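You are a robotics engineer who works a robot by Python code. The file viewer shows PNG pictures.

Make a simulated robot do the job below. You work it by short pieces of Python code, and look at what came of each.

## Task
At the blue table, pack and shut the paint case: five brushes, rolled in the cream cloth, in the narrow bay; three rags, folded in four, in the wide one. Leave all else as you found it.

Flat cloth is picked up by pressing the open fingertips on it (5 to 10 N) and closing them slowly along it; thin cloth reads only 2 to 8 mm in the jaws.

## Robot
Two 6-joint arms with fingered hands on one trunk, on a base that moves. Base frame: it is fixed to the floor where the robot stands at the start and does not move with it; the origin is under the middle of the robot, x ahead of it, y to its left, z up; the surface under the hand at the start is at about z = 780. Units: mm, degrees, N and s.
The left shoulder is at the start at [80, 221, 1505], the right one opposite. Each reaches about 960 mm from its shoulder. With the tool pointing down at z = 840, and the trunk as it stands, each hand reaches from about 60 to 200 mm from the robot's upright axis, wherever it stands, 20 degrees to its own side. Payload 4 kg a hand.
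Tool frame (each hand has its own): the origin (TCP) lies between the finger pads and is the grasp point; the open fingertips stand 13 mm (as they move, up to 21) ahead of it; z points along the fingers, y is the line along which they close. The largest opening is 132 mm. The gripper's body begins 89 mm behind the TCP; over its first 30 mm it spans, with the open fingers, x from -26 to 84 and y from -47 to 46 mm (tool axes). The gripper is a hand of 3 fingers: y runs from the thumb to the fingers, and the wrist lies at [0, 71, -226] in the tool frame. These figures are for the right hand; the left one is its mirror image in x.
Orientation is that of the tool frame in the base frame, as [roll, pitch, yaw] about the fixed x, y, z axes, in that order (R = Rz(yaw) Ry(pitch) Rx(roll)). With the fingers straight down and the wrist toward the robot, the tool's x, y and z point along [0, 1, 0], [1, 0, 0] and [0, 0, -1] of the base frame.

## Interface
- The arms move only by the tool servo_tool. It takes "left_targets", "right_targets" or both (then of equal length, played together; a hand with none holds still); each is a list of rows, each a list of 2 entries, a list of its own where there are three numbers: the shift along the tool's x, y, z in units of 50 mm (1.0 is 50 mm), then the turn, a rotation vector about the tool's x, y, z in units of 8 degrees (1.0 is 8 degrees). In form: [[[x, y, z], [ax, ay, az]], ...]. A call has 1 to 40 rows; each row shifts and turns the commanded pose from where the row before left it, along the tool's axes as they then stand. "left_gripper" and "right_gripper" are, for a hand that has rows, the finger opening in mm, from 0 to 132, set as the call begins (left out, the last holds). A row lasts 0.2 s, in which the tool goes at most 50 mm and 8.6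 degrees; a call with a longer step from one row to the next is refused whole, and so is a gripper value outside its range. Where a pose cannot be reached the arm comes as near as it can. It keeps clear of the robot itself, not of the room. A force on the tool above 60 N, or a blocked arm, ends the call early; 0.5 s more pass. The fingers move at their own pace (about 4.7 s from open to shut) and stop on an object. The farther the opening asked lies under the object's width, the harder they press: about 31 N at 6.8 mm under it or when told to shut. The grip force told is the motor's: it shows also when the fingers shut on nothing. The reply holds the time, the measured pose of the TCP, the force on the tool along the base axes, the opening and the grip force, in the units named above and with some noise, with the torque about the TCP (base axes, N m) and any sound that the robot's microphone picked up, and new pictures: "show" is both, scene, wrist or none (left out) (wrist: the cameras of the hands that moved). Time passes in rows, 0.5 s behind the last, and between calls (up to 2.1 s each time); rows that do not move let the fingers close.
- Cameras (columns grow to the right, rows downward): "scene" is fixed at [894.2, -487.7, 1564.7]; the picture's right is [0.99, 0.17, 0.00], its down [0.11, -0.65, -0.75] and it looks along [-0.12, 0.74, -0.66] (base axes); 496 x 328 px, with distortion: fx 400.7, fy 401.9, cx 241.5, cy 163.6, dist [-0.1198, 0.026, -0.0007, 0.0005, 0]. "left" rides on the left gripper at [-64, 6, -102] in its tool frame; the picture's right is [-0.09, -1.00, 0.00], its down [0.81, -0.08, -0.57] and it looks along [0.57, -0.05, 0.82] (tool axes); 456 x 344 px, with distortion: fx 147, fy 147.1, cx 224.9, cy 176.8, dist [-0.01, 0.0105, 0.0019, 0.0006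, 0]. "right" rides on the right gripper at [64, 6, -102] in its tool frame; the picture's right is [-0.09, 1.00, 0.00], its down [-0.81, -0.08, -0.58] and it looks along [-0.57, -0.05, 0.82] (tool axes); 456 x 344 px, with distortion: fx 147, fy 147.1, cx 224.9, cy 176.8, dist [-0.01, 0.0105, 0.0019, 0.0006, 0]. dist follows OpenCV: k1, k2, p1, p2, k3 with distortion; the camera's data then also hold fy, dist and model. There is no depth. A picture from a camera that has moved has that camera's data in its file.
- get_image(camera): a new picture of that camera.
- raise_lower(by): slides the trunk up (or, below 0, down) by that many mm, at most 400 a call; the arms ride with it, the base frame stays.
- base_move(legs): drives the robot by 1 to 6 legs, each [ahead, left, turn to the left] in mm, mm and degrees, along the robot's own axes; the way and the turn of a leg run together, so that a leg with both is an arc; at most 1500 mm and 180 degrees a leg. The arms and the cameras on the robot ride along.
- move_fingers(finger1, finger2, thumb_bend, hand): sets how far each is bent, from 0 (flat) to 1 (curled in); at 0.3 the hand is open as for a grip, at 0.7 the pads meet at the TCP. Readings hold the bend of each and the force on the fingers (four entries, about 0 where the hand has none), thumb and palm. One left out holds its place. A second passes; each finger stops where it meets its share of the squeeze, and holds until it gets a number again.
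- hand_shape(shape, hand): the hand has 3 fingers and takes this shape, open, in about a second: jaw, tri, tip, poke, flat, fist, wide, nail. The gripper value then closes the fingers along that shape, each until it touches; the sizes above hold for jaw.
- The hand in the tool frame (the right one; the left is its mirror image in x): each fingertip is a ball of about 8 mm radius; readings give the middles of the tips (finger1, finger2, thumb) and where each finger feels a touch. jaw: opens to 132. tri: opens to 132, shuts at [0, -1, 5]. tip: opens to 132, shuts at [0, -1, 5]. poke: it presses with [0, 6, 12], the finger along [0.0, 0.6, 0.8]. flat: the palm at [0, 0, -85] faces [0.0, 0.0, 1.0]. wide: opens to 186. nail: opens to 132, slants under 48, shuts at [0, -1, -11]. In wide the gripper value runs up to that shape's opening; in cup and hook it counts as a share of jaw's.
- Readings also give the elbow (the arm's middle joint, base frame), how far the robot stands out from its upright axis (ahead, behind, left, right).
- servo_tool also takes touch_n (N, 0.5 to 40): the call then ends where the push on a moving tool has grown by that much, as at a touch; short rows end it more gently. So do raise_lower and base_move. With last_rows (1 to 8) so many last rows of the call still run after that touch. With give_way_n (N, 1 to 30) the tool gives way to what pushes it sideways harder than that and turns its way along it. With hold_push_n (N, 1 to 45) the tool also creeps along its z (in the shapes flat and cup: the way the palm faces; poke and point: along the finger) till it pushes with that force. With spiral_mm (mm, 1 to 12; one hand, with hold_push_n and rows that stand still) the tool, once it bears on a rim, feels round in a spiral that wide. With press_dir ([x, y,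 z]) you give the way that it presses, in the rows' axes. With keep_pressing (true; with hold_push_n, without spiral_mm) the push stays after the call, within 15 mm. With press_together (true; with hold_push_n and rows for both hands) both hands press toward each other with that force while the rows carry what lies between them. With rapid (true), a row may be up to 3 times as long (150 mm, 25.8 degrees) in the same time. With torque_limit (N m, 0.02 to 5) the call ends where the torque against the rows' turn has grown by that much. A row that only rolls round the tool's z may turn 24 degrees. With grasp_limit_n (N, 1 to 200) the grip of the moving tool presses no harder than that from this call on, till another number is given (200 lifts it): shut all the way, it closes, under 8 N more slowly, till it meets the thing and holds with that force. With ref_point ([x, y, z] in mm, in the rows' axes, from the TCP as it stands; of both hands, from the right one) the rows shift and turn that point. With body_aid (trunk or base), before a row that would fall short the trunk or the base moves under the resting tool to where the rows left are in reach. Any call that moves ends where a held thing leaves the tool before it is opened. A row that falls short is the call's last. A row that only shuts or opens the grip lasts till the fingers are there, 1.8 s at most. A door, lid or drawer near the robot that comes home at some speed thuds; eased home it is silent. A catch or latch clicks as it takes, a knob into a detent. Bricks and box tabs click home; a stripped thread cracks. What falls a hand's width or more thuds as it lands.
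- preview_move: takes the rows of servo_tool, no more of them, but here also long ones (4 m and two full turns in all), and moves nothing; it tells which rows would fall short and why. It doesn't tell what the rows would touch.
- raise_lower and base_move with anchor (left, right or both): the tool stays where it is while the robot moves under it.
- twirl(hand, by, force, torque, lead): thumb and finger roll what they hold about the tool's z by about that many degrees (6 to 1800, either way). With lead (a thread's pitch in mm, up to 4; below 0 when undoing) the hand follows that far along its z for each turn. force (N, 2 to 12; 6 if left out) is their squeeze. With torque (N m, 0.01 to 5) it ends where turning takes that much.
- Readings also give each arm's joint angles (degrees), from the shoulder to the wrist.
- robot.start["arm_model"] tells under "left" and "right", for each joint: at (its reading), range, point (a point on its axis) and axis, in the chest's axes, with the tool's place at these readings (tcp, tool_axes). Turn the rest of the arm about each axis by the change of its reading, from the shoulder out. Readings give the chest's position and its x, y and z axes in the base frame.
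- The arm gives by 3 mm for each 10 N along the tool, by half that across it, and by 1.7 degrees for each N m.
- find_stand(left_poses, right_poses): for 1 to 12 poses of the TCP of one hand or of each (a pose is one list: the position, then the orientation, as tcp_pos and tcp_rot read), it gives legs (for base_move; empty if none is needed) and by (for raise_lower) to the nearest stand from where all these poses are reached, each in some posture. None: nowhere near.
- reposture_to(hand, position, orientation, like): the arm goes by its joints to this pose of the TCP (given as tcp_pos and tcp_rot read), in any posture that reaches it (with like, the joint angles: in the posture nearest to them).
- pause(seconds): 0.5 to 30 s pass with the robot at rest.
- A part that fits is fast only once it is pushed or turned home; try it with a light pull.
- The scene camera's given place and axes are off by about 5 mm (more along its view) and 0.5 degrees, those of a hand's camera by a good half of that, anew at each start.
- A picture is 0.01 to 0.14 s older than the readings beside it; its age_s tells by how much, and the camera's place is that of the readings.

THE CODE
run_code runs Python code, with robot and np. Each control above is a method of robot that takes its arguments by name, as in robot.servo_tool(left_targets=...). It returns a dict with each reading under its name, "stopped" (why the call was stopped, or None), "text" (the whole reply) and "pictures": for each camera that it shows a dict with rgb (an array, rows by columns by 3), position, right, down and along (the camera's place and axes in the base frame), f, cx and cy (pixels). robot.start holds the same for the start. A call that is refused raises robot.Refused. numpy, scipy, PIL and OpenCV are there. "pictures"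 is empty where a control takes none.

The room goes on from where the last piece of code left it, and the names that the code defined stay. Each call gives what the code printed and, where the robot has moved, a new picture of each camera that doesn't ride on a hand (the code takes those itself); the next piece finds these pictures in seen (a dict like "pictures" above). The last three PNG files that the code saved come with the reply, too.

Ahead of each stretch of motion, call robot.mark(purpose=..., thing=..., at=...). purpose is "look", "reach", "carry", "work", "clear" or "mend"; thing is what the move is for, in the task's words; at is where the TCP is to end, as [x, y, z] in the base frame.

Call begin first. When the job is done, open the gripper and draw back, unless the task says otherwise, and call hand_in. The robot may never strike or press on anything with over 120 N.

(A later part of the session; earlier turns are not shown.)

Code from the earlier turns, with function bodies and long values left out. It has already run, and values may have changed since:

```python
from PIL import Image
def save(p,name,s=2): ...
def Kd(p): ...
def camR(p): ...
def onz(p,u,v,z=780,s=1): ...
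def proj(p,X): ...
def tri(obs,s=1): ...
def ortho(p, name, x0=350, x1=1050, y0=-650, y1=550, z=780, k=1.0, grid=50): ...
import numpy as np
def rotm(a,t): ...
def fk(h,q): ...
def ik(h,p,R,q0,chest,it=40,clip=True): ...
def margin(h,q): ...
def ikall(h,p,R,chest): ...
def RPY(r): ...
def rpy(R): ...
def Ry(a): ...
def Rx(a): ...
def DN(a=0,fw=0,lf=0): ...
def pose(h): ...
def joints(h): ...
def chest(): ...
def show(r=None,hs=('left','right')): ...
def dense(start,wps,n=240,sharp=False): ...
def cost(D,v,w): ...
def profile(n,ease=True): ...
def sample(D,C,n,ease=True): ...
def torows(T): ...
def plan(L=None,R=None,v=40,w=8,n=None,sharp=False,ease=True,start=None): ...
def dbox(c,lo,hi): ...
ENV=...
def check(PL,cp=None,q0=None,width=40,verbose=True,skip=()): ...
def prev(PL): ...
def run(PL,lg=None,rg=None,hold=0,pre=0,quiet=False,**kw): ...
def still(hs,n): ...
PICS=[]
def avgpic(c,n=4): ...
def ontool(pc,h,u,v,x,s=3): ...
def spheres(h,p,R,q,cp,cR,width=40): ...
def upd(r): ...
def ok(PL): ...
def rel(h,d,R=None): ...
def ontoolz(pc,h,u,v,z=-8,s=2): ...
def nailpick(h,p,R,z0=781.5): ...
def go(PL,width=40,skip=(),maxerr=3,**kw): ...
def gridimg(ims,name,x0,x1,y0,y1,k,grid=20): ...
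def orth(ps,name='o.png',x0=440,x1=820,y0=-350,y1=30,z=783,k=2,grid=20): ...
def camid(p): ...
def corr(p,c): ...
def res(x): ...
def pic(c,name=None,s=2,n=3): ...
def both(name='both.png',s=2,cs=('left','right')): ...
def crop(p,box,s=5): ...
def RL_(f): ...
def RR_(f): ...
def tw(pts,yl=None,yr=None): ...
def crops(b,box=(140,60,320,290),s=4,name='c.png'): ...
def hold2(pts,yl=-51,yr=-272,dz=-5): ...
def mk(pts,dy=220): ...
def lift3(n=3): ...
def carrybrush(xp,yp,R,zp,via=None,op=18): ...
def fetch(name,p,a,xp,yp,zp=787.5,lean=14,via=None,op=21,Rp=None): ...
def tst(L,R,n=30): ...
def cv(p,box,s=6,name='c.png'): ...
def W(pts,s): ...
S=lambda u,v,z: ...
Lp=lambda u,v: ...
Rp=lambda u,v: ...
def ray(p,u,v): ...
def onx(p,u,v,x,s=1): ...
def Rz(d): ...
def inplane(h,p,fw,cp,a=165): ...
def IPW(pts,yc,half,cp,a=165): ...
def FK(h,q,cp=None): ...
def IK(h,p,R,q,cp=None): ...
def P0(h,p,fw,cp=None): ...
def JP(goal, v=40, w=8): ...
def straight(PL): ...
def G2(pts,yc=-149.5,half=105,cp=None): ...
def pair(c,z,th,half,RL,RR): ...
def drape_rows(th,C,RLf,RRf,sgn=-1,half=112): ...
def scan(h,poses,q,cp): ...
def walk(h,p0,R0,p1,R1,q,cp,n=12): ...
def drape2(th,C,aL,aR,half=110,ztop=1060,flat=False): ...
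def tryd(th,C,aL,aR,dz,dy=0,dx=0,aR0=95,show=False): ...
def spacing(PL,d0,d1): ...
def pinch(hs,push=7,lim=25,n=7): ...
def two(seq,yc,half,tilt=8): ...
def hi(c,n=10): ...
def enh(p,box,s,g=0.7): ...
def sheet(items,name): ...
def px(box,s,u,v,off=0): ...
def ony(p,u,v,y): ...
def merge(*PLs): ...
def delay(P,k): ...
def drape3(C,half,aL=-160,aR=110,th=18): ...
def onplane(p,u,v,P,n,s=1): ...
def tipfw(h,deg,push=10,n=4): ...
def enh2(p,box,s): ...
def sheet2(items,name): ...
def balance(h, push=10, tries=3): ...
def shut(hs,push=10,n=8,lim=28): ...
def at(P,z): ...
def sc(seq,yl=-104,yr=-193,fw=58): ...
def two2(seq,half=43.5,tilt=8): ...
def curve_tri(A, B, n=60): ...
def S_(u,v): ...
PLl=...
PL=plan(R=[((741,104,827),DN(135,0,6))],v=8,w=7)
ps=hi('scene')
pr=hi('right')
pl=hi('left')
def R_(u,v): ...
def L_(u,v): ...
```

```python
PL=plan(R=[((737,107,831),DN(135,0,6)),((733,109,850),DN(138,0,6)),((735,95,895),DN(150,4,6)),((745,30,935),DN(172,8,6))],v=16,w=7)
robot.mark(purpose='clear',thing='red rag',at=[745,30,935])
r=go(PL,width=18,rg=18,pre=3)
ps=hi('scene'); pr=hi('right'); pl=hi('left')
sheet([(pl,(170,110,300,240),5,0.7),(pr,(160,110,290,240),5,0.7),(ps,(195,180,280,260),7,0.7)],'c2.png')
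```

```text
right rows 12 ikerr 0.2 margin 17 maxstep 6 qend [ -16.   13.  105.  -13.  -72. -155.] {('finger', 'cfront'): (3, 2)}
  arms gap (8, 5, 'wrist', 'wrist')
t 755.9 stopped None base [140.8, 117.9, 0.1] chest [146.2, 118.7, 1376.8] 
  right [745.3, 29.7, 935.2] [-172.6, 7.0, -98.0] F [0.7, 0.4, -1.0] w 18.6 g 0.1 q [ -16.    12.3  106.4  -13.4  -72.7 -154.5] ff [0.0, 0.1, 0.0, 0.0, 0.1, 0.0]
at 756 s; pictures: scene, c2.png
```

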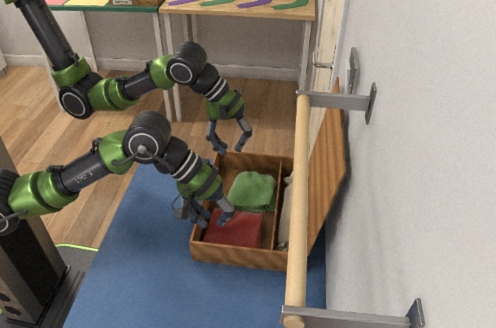

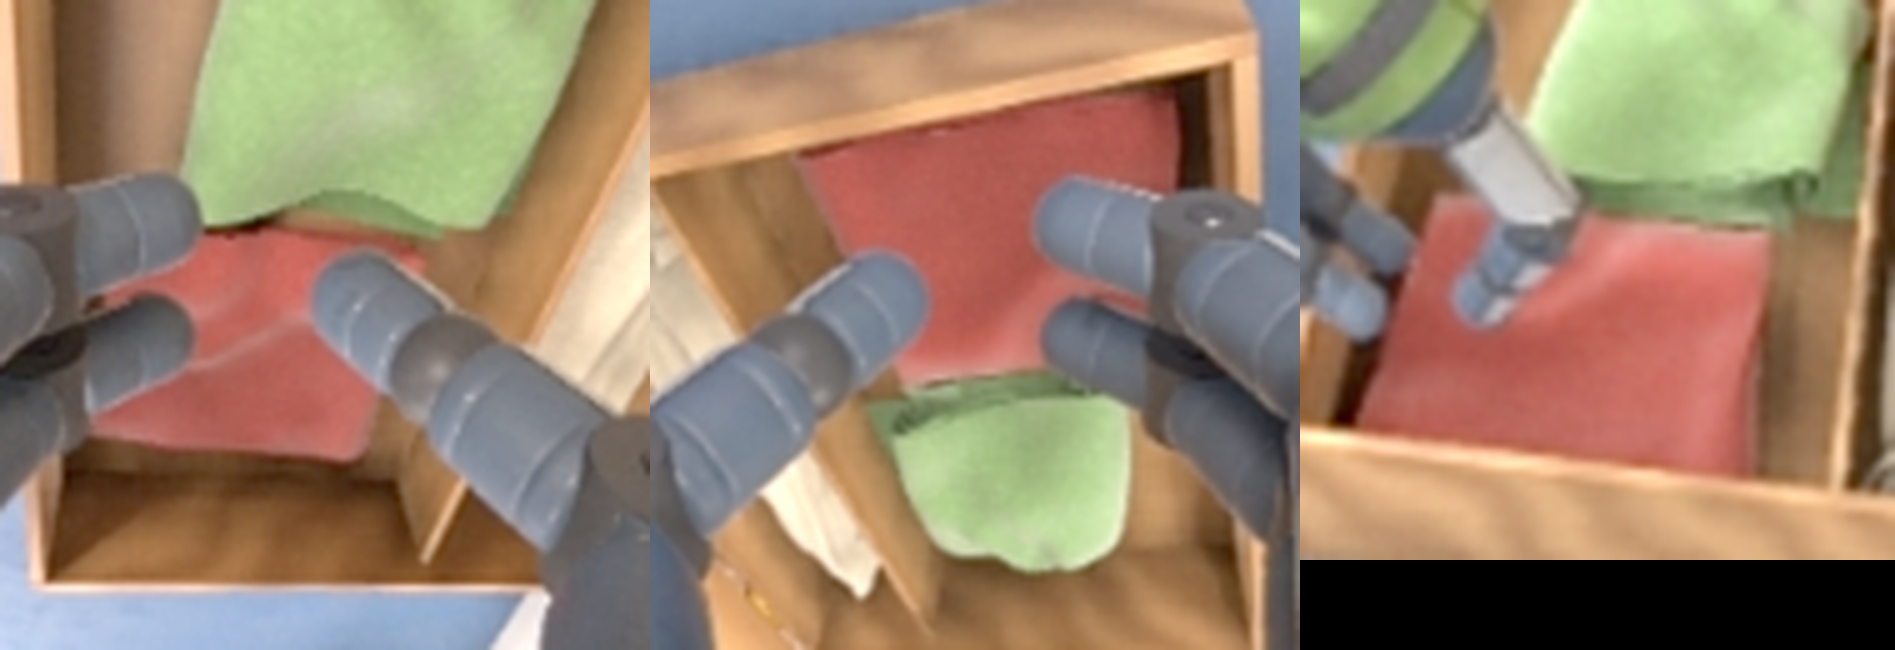

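```python
PICS['pre_or_r']=hi('right'); PICS['pre_or_l']=hi('left')
robot.mark(purpose='reach',thing='orange rag',at=[747,-231,935])
r=robot.base_move(legs=[[2,-261,0]]); upd(r)
print(r['stopped'],r['text'][:300])
print(pose('left')[0],pose('right')[0],chest()[0])
pl=hi('left'); pr=hi('right'); ps=hi('scene')
Image.fromarray(np.hstack([np.array(Image.fromarray(p['rgb']).resize((912,688),Image.LANCZOS)) for p in (pl,pr)])).save('b.png')
Image.fromarray(enh(ps,(185,150,305,270),8,0.7)).save('s.png')
```

```text
Traceback (most recent call last):
  File "code285", line 1, in <module>
    PICS['pre_or_r']=hi('right'); PICS['pre_or_l']=hi('left')
    ~~~~^^^^^^^^^^^^
TypeError: list indices must be integers or slices, not str
at 756 s; pictures: none, as the robot has not moved
```

```python
OP={}; OP['r0']=hi('right'); OP['l0']=hi('left')
robot.mark(purpose='reach',thing='orange rag',at=[747,-231,935])
r=robot.base_move(legs=[[2,-261,0]]); upd(r)
print(r['stopped'],r['text'][:300])
print(pose('left')[0],pose('right')[0],chest()[0])
pl=hi('left'); pr=hi('right'); ps=hi('scene'); OP['r1']=pr; OP['l1']=pl
Image.fromarray(np.hstack([np.array(Image.fromarray(p['rgb']).resize((912,688),Image.LANCZOS)) for p in (pl,pr)])).save('b.png')
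Image.fromarray(enh(ps,(185,150,305,270),8,0.7)).save('s.png')
```

```text
None time_s: 758.6
left_tcp_pos: [741.3, 10.5, 940.4]
left_tcp_rot: [-174.2, -4.6, -84.9]
left_wrist_force: [-0.1, 0.6, -0.1]
left_moment: [-0.08, -0.03, 0.03]
left_width: 18.6
left_gripper_force: 0.0
left_shape: jaw
left_bend: [0.65, 0.64, 0.64]
left_finger forces: [0.0, 0.0, 0.0, 0.0, 0.0, 0.0]
left_fi
[741.3  10.5 940.4] [ 748.4 -220.1  935. ] [ 148.8 -134.9 1376.8]
at 759 s; pictures: scene, b.png, s.png
```

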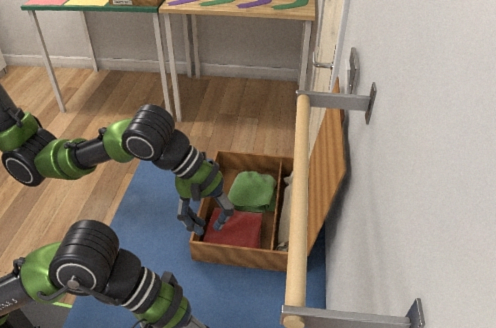

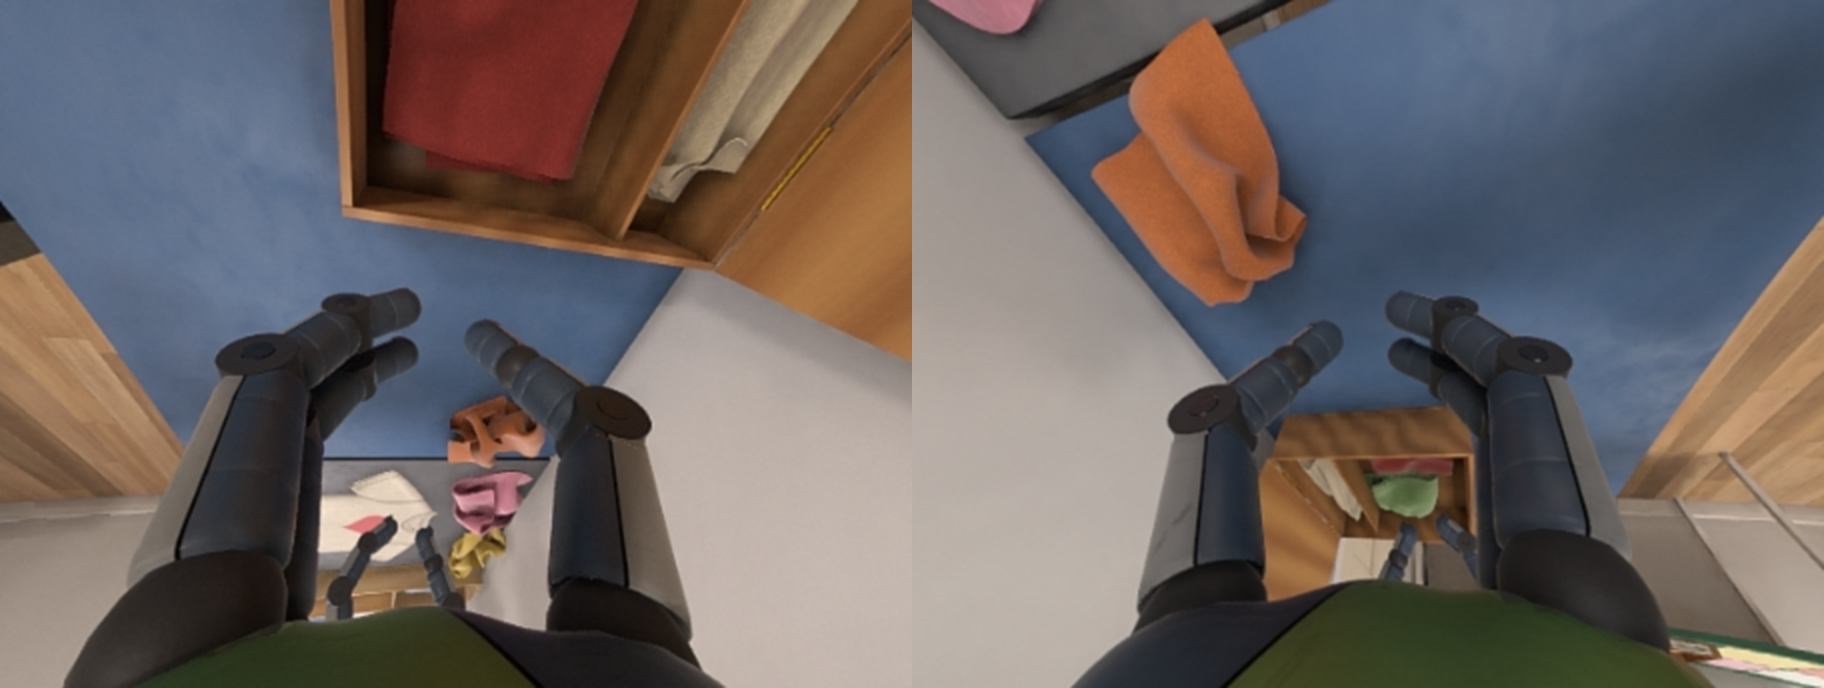

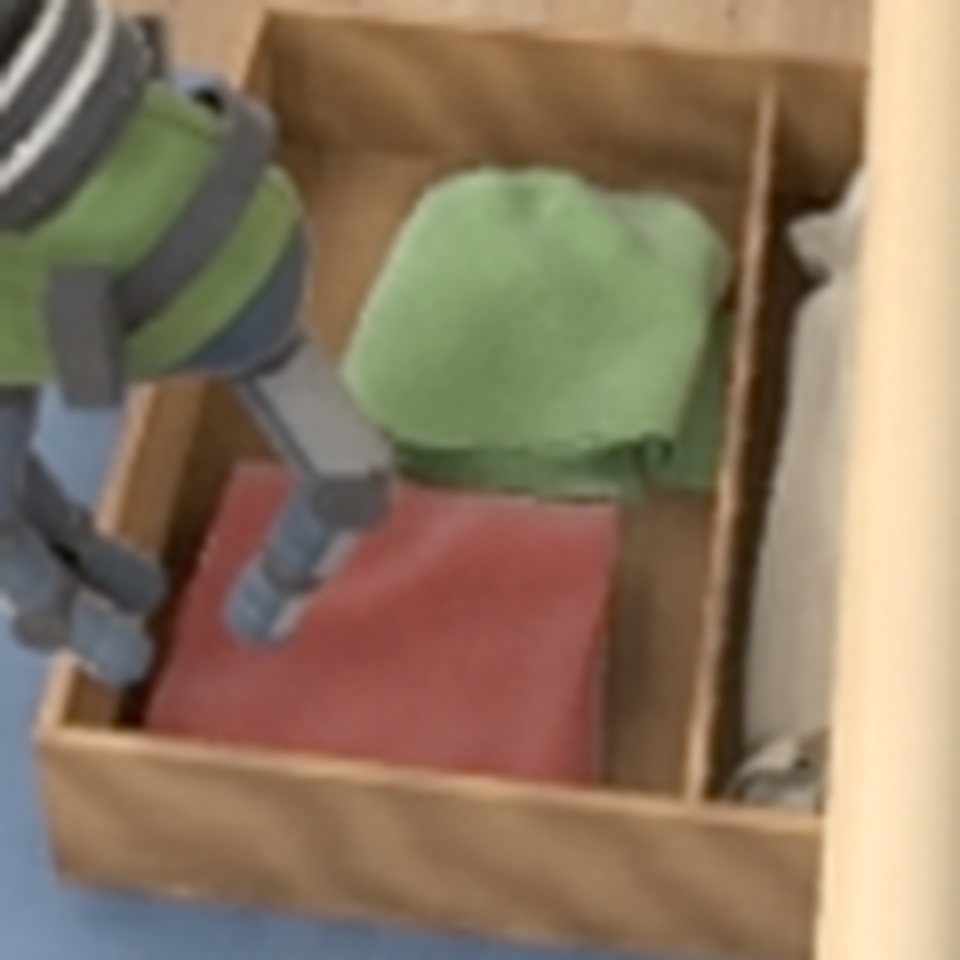

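```python
sheet([(pr,(75,0,215,165),6,0.7),(pl,(215,190,285,245),12,0.7)],'c.png')
orth([pr,pl],'o.png',x0=760,x1=1000,y0=-390,y1=-130,z=795,k=3)
print([ (i,np.round(p['position'])) for i,p in enumerate(PICS) if np.array(p['position'])[1]<-150 and np.array(p['position'])[0]>640 and np.array(p['position'])[2]<1400][:60])
```

```text
[(7, array([ 646., -312.,  988.])), (10, array([ 646., -308.,  903.])), (12, array([ 646., -309.,  897.])), (18, array([ 648., -305.,  908.])), (20, array([ 646., -308.,  881.])), (22, array([ 646., -308.,  880.])), (24, array([ 646., -308.,  902.])), (28, array([ 783., -215.,  905.])), (29, array([ 784., -210.,  880.])), (52, array([ 676., -332.,  903.])), (54, array([ 682., -334.,  909.])), (60, array([ 713., -331.,  928.])), (72, array([ 644., -342.,  903.])), (74, array([ 689., -322.,  910.])), (76, array([ 687., -319.,  896.])), (78, array([ 685., -319.,  911.])), (80, array([ 693., -330.,  938.])), (82, array([ 693., -341.,  957.])), (85, array([ 670., -341.,  995.])), (87, array([ 646., -340., 1024.])), (90, array([ 802., -340.,  974.])), (93, array([ 796., -341., 1052.])), (96, array([ 754., -340., 1148.])), (100, array([ 754., -340., 1148.])), (125, array([ 788., -218.,  915.])), (126, array([ 774., -215.,  886.])), (211, array([ 676., -215., 1059.])), (214, array([ 801., -202., 1081.])), (217, array([ 801., -202., 1081.])), (227, array([ 640., -155.,  911.])), (244, array([ 676., -321., 1158.])), (246, array([ 715., -248.,  966.])), (248, array([ 735., -274.,  899.])), (255, array([ 733., -278.,  949.])), (257, array([ 736., -266.,  895.])), (259, array([ 708., -273., 1199.])), (273, array([ 783., -275., 1044.])), (275, array([ 783., -275., 1044.])), (277, array([ 823., -231.,  899.])), (279, array([ 707., -235., 1224.])), (282, array([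 707., -235., 1224.])), (290, array([ 650., -214.,  956.])), (313, array([ 759., -262.,  953.])), (316, array([ 763., -246.,  895.])), (318, array([ 763., -245.,  892.])), (320, array([ 765., -246.,  916.])), (322, array([ 776., -244.,  898.])), (323, array([ 776., -244.,  898.])), (325, array([ 783., -242.,  899.])), (327, array([ 776., -241.,  897.])), (329, array([ 774., -260.,  909.])), (332, array([ 770., -267.,  900.])), (334, array([ 770., -267.,  900.])), (336, array([ 770., -267.,  900.])), (338, array([ 764., -293.,  960.])), (340, array([ 764., -270.,  963.])), (342, array([ 764., -270.,  963.])), (365, array([ 723., -271., 1204.])), (436, array([ 719., -294., 1028.]))]
at 759 s; pictures: c.png, o.png
```

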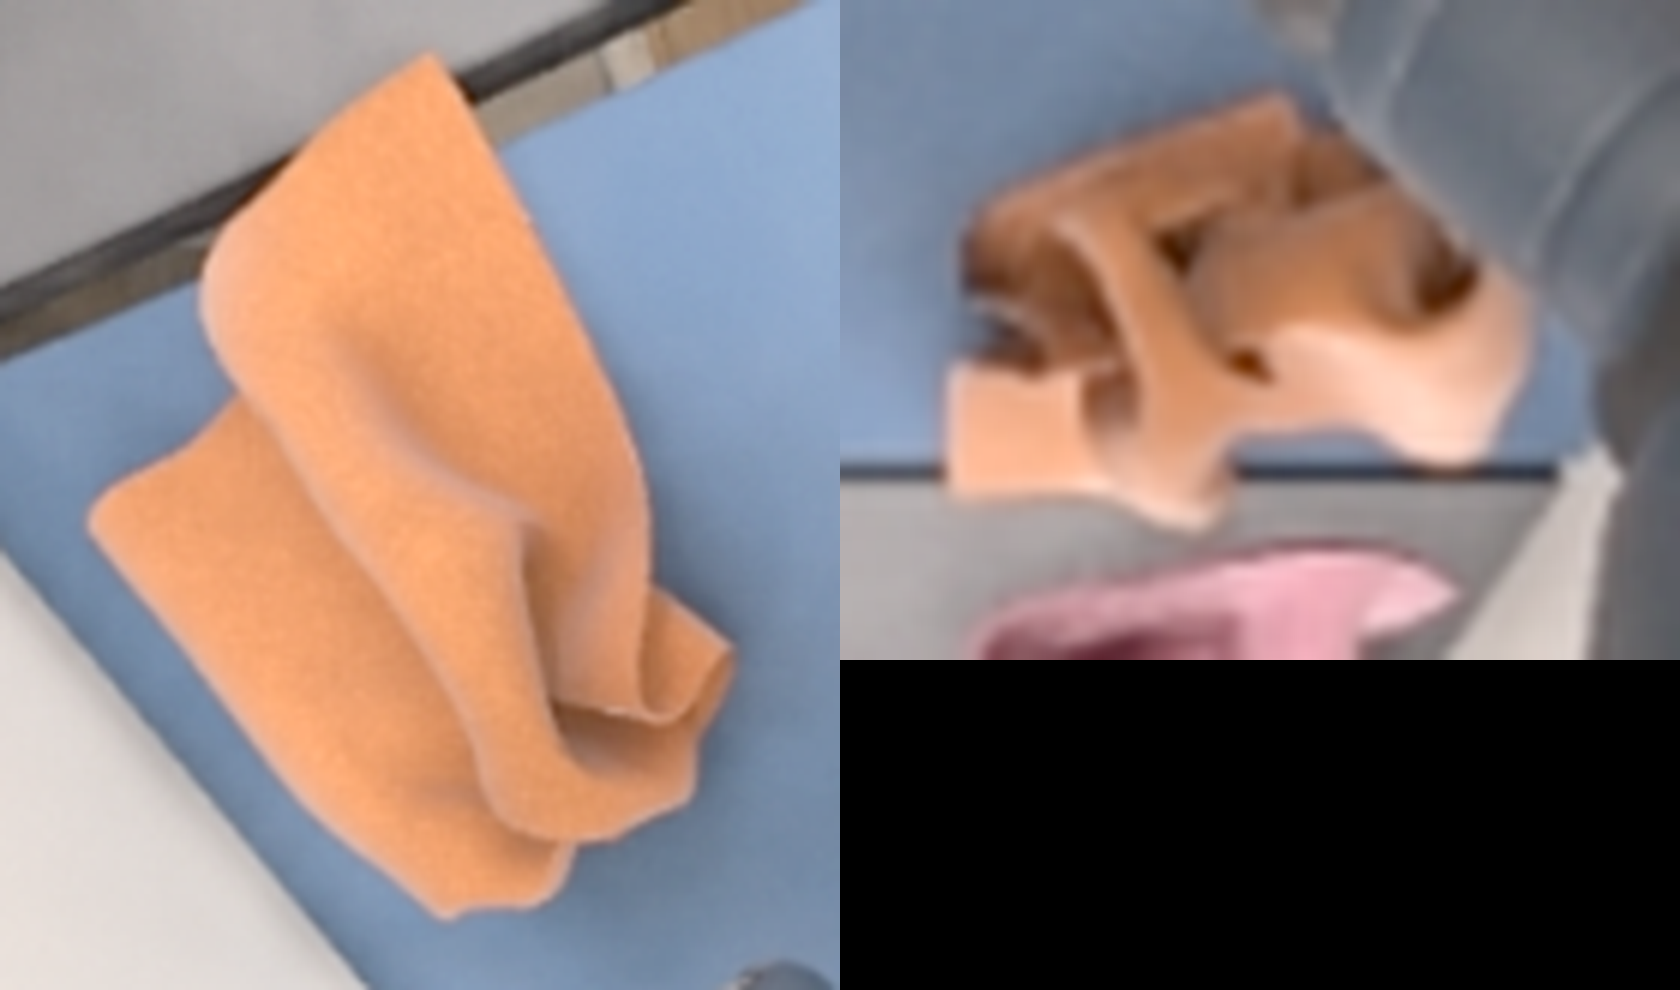

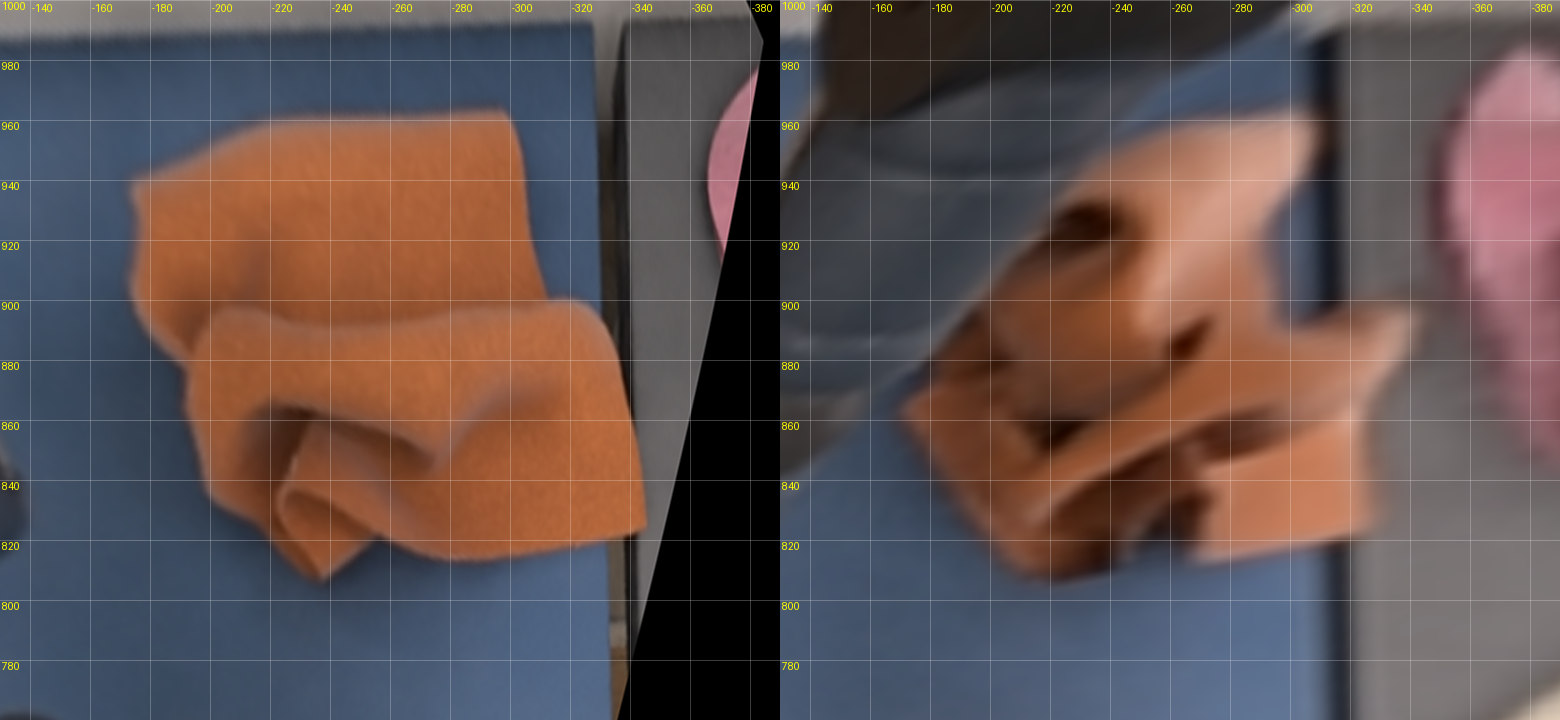

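```python
def proj_(p,X):
    d=np.array(X,float)-np.array(p['position']); x=d@np.array(p['right']); y=d@np.array(p['down']); z=d@np.array(p['along'])
    return p['cx']+p['f']*x/z, p['cy']+p['f']*y/z, z
def crop_at(p,X,rad=120,out=440,g=0.7):
    u,v,z=proj_(p,X); h=int(max(20,p['f']*rad/z)); 
    im=np.pad(p['rgb'],((300,300),(300,300),(0,0)))[int(v)+300-h:int(v)+300+h,int(u)+300-h:int(u)+300+h]
    im=(255*(im/255.)**g).astype(np.uint8)
    return np.array(Image.fromarray(im).resize((out,out),Image.LANCZOS))
cand=[]
for i,p in enumerate(PICS):
    if p['rgb'].shape[1]!=456: continue
    u,v,z=proj_(p,(860,-270,800))
    if z>40 and 30<u<426 and 30<v<300 and np.linalg.norm(np.array(p['position'])-[860,-270,800])<330:
        col=p['rgb'][int(v),int(u)].astype(int)
        if col[0]>col[2]+40: cand.append((i,np.round(p['position']).astype(int).tolist()))
print(cand)
```

```text
[(7, [646, -312, 988]), (10, [646, -308, 903]), (12, [646, -309, 897]), (14, [636, -312, 947]), (16, [636, -312, 947]), (18, [648, -305, 908]), (20, [646, -308, 881]), (22, [646, -308, 880]), (24, [646, -308, 902]), (60, [713, -331, 928]), (80, [693, -330, 938]), (82, [693, -341, 957]), (85, [670, -341, 995]), (87, [646, -340, 1024]), (90, [802, -340, 974]), (93, [796, -341, 1052]), (211, [676, -215, 1059]), (222, [603, -204, 916]), (236, [611, -266, 939]), (238, [611, -266, 939]), (240, [611, -268, 898]), (242, [611, -269, 954]), (246, [715, -248, 966]), (248, [735, -274, 899]), (254, [753, -25, 941]), (255, [733, -278, 949]), (273, [783, -275, 1044]), (275, [783, -275, 1044]), (290, [650, -214, 956]), (292, [614, -349, 941]), (296, [602, -356, 926]), (297, [691, -138, 896]), (306, [698, -56, 955]), (312, [727, -11, 950]), (330, [750, -3, 918]), (333, [802, -35, 894]), (335, [796, -35, 893]), (337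, [796, -35, 892]), (338, [764, -293, 960]), (352, [634, -95, 935]), (436, [719, -294, 1028])]
at 759 s; pictures: none, as the robot has not moved
```

```python
ids=[7,10,60,82,90,93,248,273]
ims=[crop_at(PICS[i],(870,-265,800),rad=115) for i in ids]
Image.fromarray(np.vstack([np.hstack(ims[:4]),np.hstack(ims[4:])])).save('c.png')
```

```text
at 759 s; pictures: c.png
```

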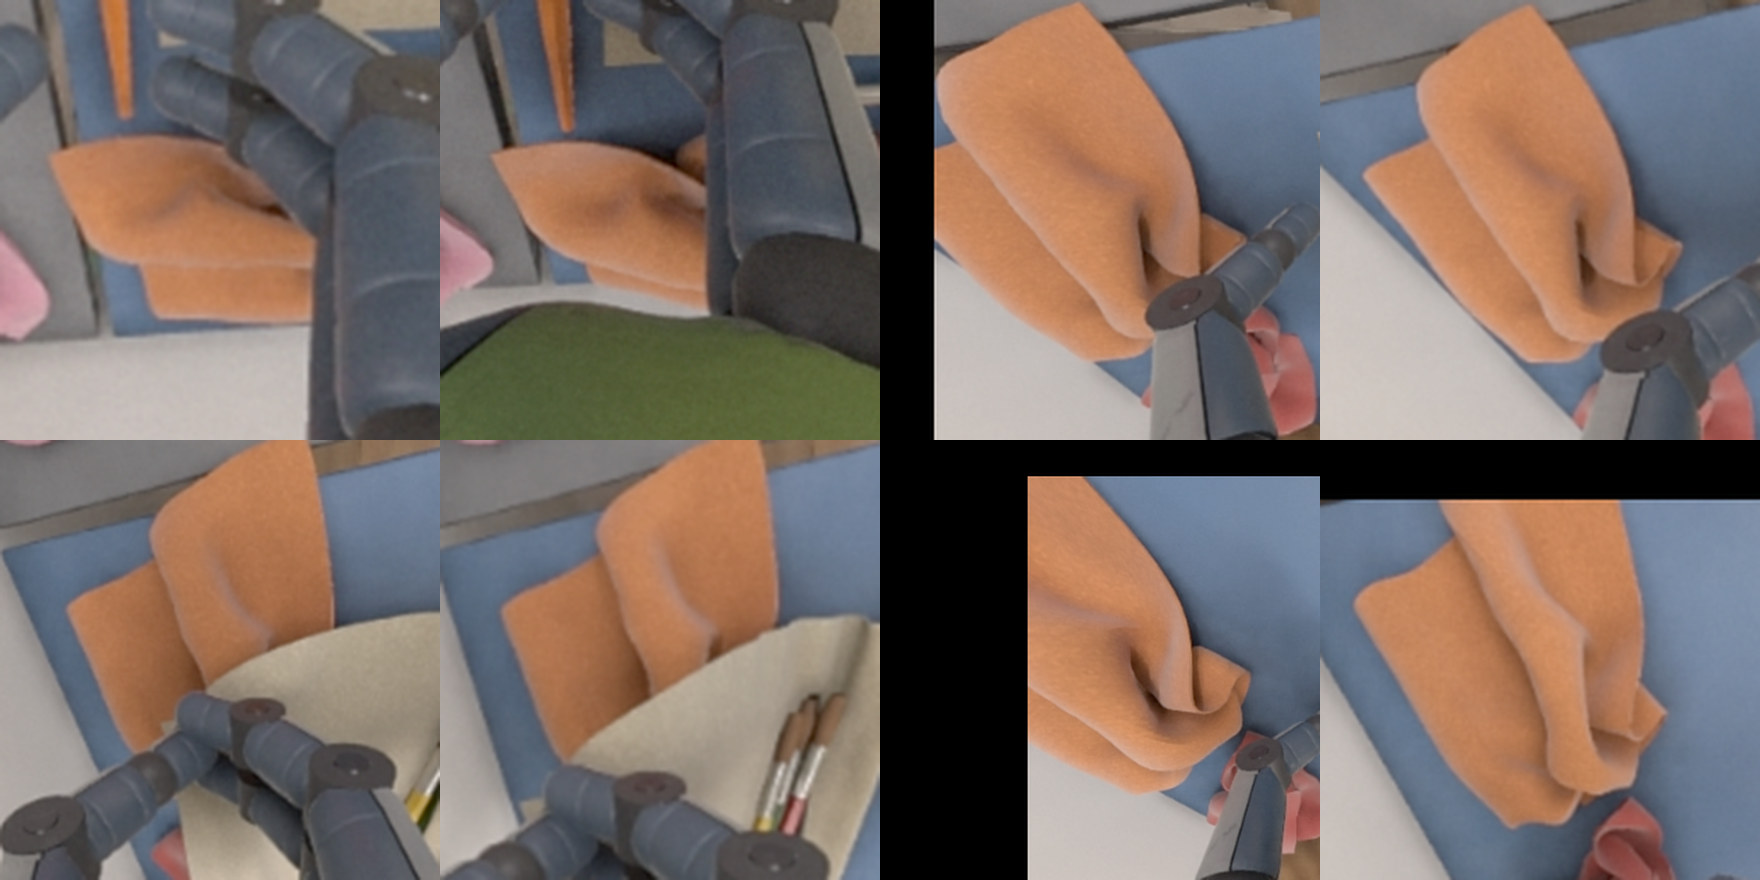

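```python
def crop_px(p,X,u,v,rad=115,out=440):
    u0,v0,z=proj_(p,X); h=int(max(20,p['f']*rad/z))
    return p, int(u0)-h+(u+.5)*2*h/out-.5, int(v0)-h+(v+.5)*2*h/out-.5
X0=(870,-265,800)
A=[crop_px(PICS[7],X0,50,156),crop_px(PICS[10],X0,493-440,154),crop_px(PICS[60],X0,1081-880,3),crop_px(PICS[82],X0,1533-1320,5),(pr,)+px((75,0,215,165),6,430,52)]
print('A',tri(A))
def R_(u,v): return (pr,)+px((75,0,215,165),6,u,v)
def L_(u,v): return (pl,)+px((215,190,285,245),12,u,v,840)
print(tri([R_(430,52),L_(952,493)]))
_=curve_tri([crop_px(PICS[10],X0,u-440,v) for u,v in [(520,146),(560,138),(600,139),(650,150),(690,172)]],[R_(*p) for p in [(430,52),(520,190),(600,360),(645,470),(650,560),(640,700)]],n=15)
print('table edge',onz(*R_(505,150),780),onz(*R_(790,5),780),onz(*R_(5,360),780))
print('B',onz(*L_(1285,92),783))
```

```text
A (array([ 831.6, -350.8,  780.9]), [1.6, 0.1, 0.5, 0.6, 2.2])
(array([ 829.9, -348.3,  781.6]), [0.7, 0.7])
[ 827. -336.  780.] [0.1, 0.1]
[ 822. -316.  780.] [0.0, 0.0]
[ 818. -296.  784.] [0.1, 0.1]
[ 815. -274.  793.] [0.2, 0.2]
[ 818. -259.  803.] [0.2, 0.2]
table edge [ 823.9 -333.9  780. ] [ 760.4 -337.   780. ] [ 966.7 -331.4  780. ]
B [ 871.6 -182.5  783. ]
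at 759 s; pictures: none, as the robot has not moved
```

```python
for a in (165,172,180,188):
  for fw in (0,):
    PL=plan(R=[((815,-300,880),DN(a,4,0)),((826,-311,830),DN(a,fw,0)),((826,-311,795),DN(a,fw,0))],v=25,w=7)
    print(a,fw); check(PL,width=38)
print(ENV['table'])
```

```text
165 0
right rows 11 ikerr 0.1 margin 15 maxstep 6 qend [  -6.   25.   65.  -17.  -54. -153.] {}
172 0
right rows 11 ikerr 0.1 margin 8 maxstep 5 qend [  -6.   25.   66.  -11.  -52. -162.] {}
180 0
right rows 11 ikerr 8.7 margin 0 maxstep 5 qend [  -4.   24.   67.   -4.  -51. -172.] {}
188 0
right rows 11 ikerr 51.5 margin 0 maxstep 6 qend [  -3.   25.   66.    4.  -51. -172.] {}
([452, -1000, 740], [1005, 392, 781])
at 759 s; pictures: none, as the robot has not moved
```

```python
RA=DN(172,0,0)
PL=plan(R=[((805,-285,890),DN(172,4,2)),((829,-312,835),RA),((830,-313,803),RA)],v=24,w=7)
robot.mark(purpose='reach',thing='orange rag (corner)',at=[830,-313,796])
r=go(PL,width=40,rg=40)
pr=hi('right')
Image.fromarray(enh(pr,(100,0,356,240),4,0.7)).save('c.png')
```

```text
right rows 11 ikerr 0.1 margin 8 maxstep 5 qend [  -5.   25.   67.  -11.  -53. -163.] {}
t 761.7 stopped None base [143.1, -133.9, 0.3] chest [149.3, -135.7, 1376.8] 
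  right [829.9, -313.5, 802.5] [179.8, 0.1, -97.8] F [0.3, -0.3, -0.3] w 39.7 g 0.0 q [  -5.2   24.5   68.3  -10.5  -54.  -163.4] ff [0.0, 0.1, 0.1, 0.1, 0.1, 0.1]
at 762 s; pictures: scene, c.png
```

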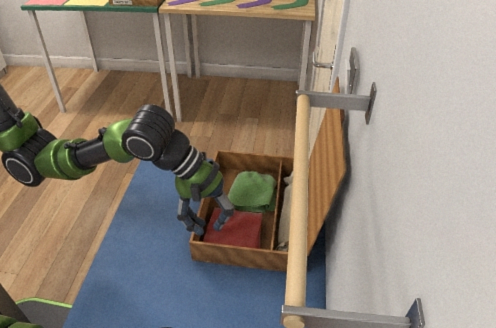

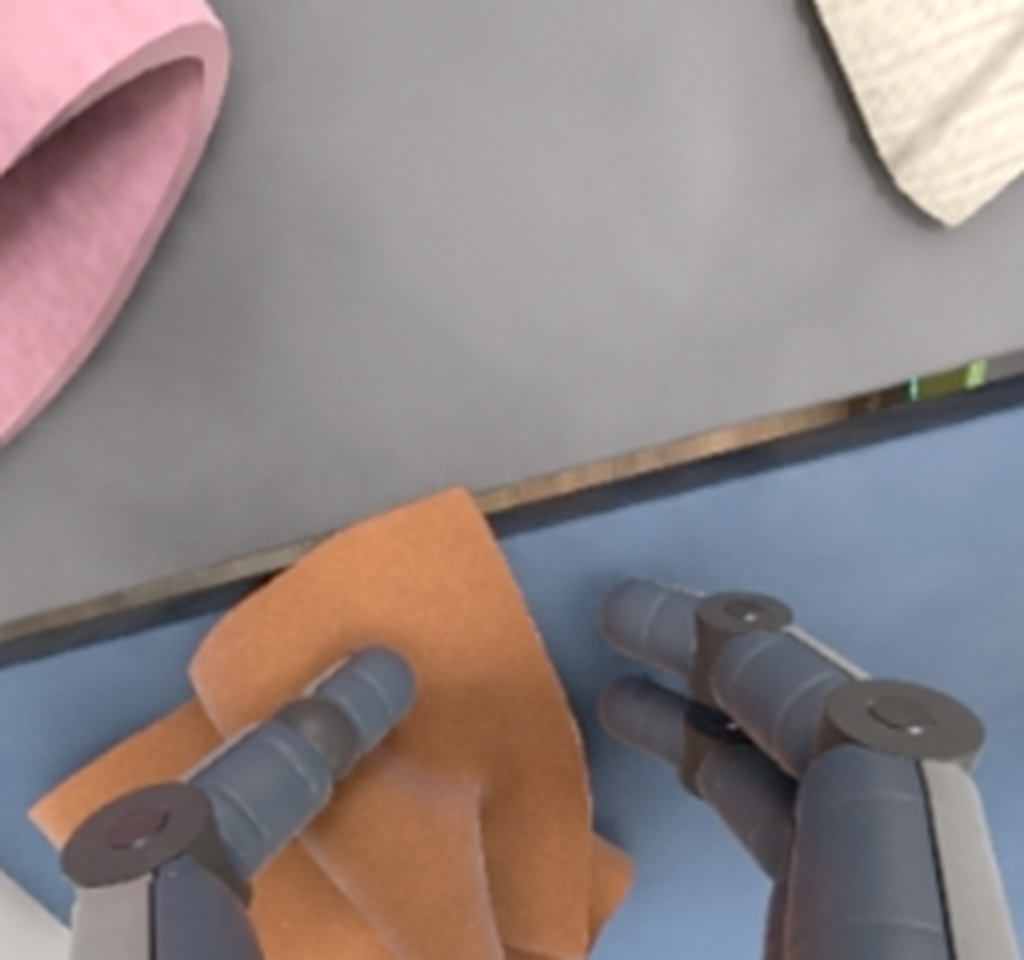

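```python
robot.mark(purpose='work',thing='orange rag (corner)',at=[830,-313,795])
r=robot.servo_tool(right_targets=[[[0,0,5/50],[0,0,0]]]); upd(r)
r=balance('right')
r=shut(['right'])
pr=hi('right')
Image.fromarray(enh(pr,(130,80,326,240),5,0.7)).save('c.png')
```

```text
[831.6, -312.4, 794.6] [2.8, 4.9, 0.0, 0.0, 0.0, 0.0] [-0.1, 0.04, 0.02] [-2.7, -1.5, 12.6]
[832.0, -312.1, 795.3] [0.0, 0.0, 0.0, 0.1, 0.1, 0.0] [-0.08, -0.34, -0.03] [-2.5, -0.8, 10.2]
[831.7, -311.9, 795.4] [0.0, 0.0, 0.1, 0.1, 0.0, 0.0] [-0.14, -0.38, -0.01] [-2.3, 0.7, 10.0]
[0.0, 0.0, 0.0, 0.1, 0.0, 0.0]
right [832.0, -312.0, 793.0] w 5.5 [[11.7, -1.3, 3.2], [-12.5, -0.9, 3.6], [-0.1, -13.5, 1.4]] [0.1, 4.2, 0.0, 0.1, 0.0, 0.0]
at 770 s; pictures: scene, c.png
```

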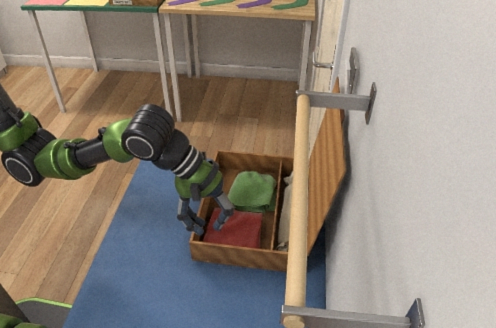

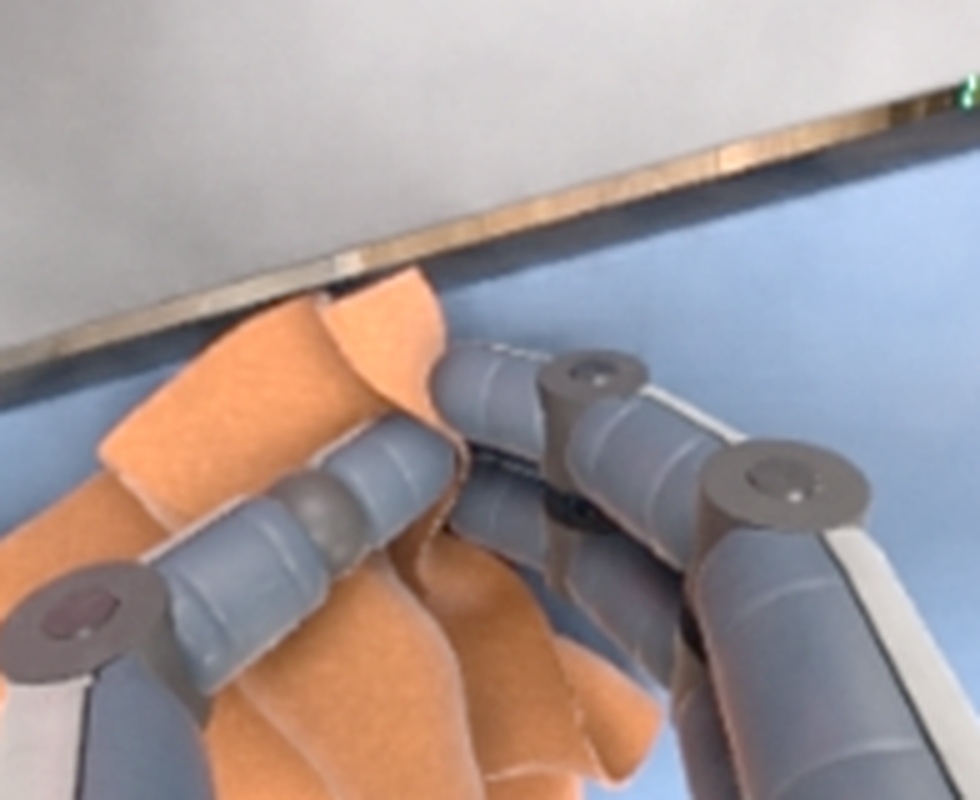

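```python
PL=plan(R=[((829,-309,830),RA),((790,-275,930),DN(168,4,0)),((700,-220,1030),DN(160,8,0))],v=26,w=7)
robot.mark(purpose='carry',thing='orange rag',at=[700,-220,1130])
r=go(PL,width=5)
r=robot.raise_lower(by=100); upd(r); print(r['right_tcp_pos'],r['right_width'],r['left_tcp_pos'])
ps=hi('scene'); pr=hi('right'); pl=hi('left')
Image.fromarray(np.hstack([enh(p,(0,0,456,344),2,0.8) for p in (pl,pr)])).save('b.png')
```

```text
right rows 14 ikerr 0.2 margin 9 maxstep 6 qend [ -23.   17.  118.  -29.  -95. -149.] {}
t 773.7 stopped None base [143.1, -133.9, 0.3] chest [148.8, -135.3, 1376.8] 
  right [700.4, -219.3, 1025.0] [-173.1, 2.2, -109.8] F [0.1, -0.1, -0.9] w 4.9 g 28.1 q [ -22.9   16.1  118.8  -28.8  -95.  -149.1] ff [0.0, 0.0, 0.0, 0.1, 0.1, 0.1]
[700.1, -218.7, 1123.9] 4.9 [741.5, 10.5, 1039.8]
at 776 s; pictures: scene, b.png
```

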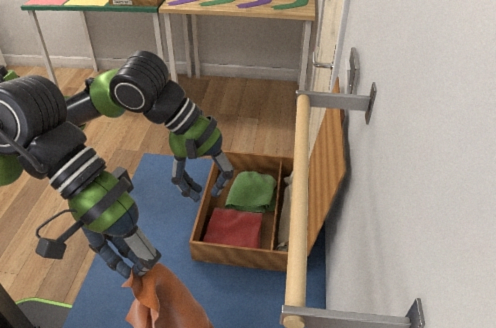

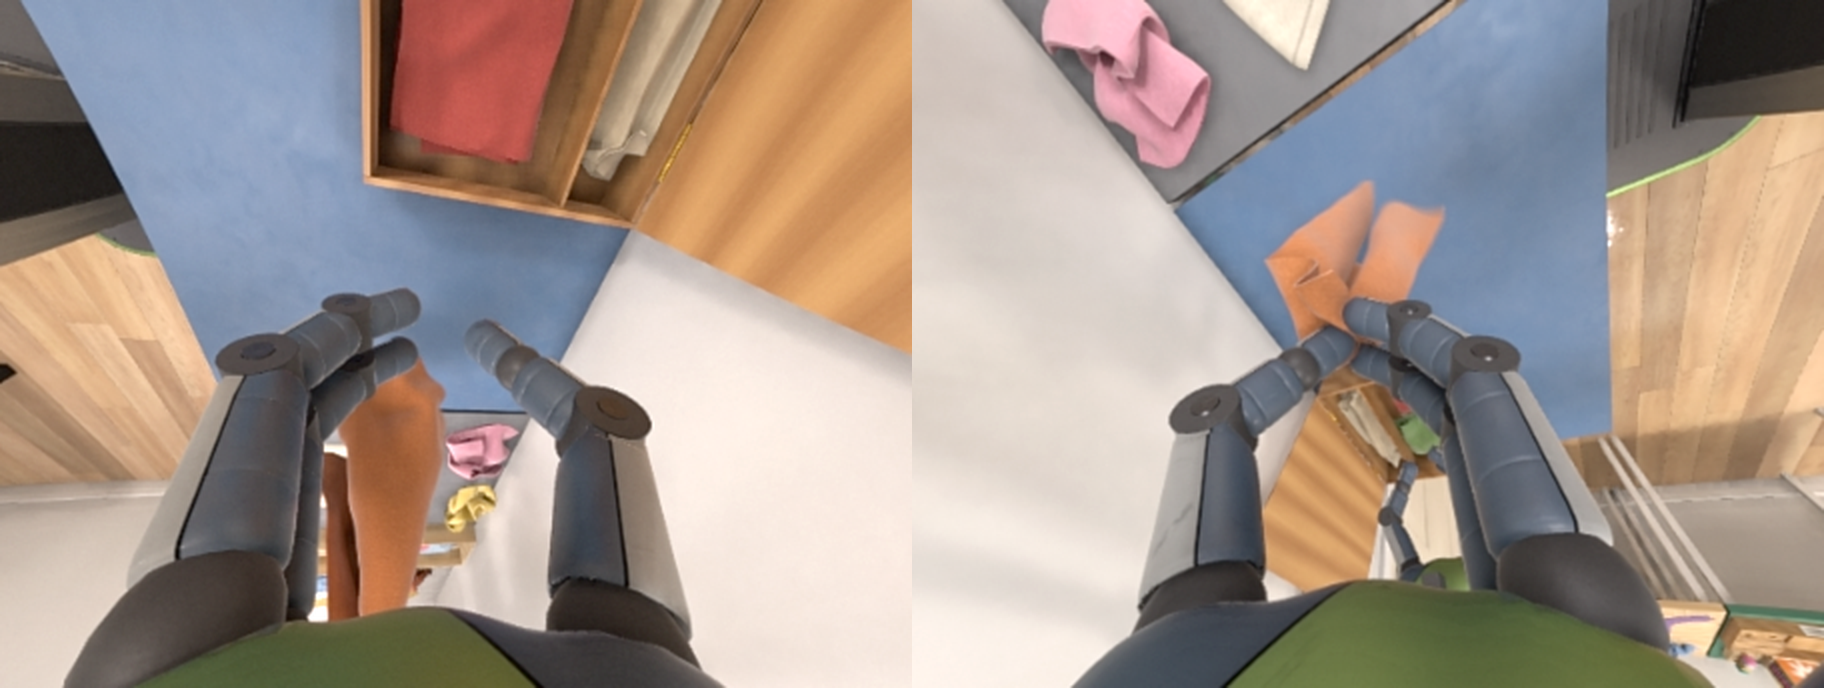

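```python
ps=hi('scene'); pr=hi('right'); pl=hi('left')
sheet([(pl,(140,150,240,320),5,0.6),(pr,(160,70,290,200),7,0.7)],'c.png')
Image.fromarray(enh(ps,(100,230,240,328),8,0.7)).save('s.png')
```

```text
at 778 s; pictures: c.png, s.png
```

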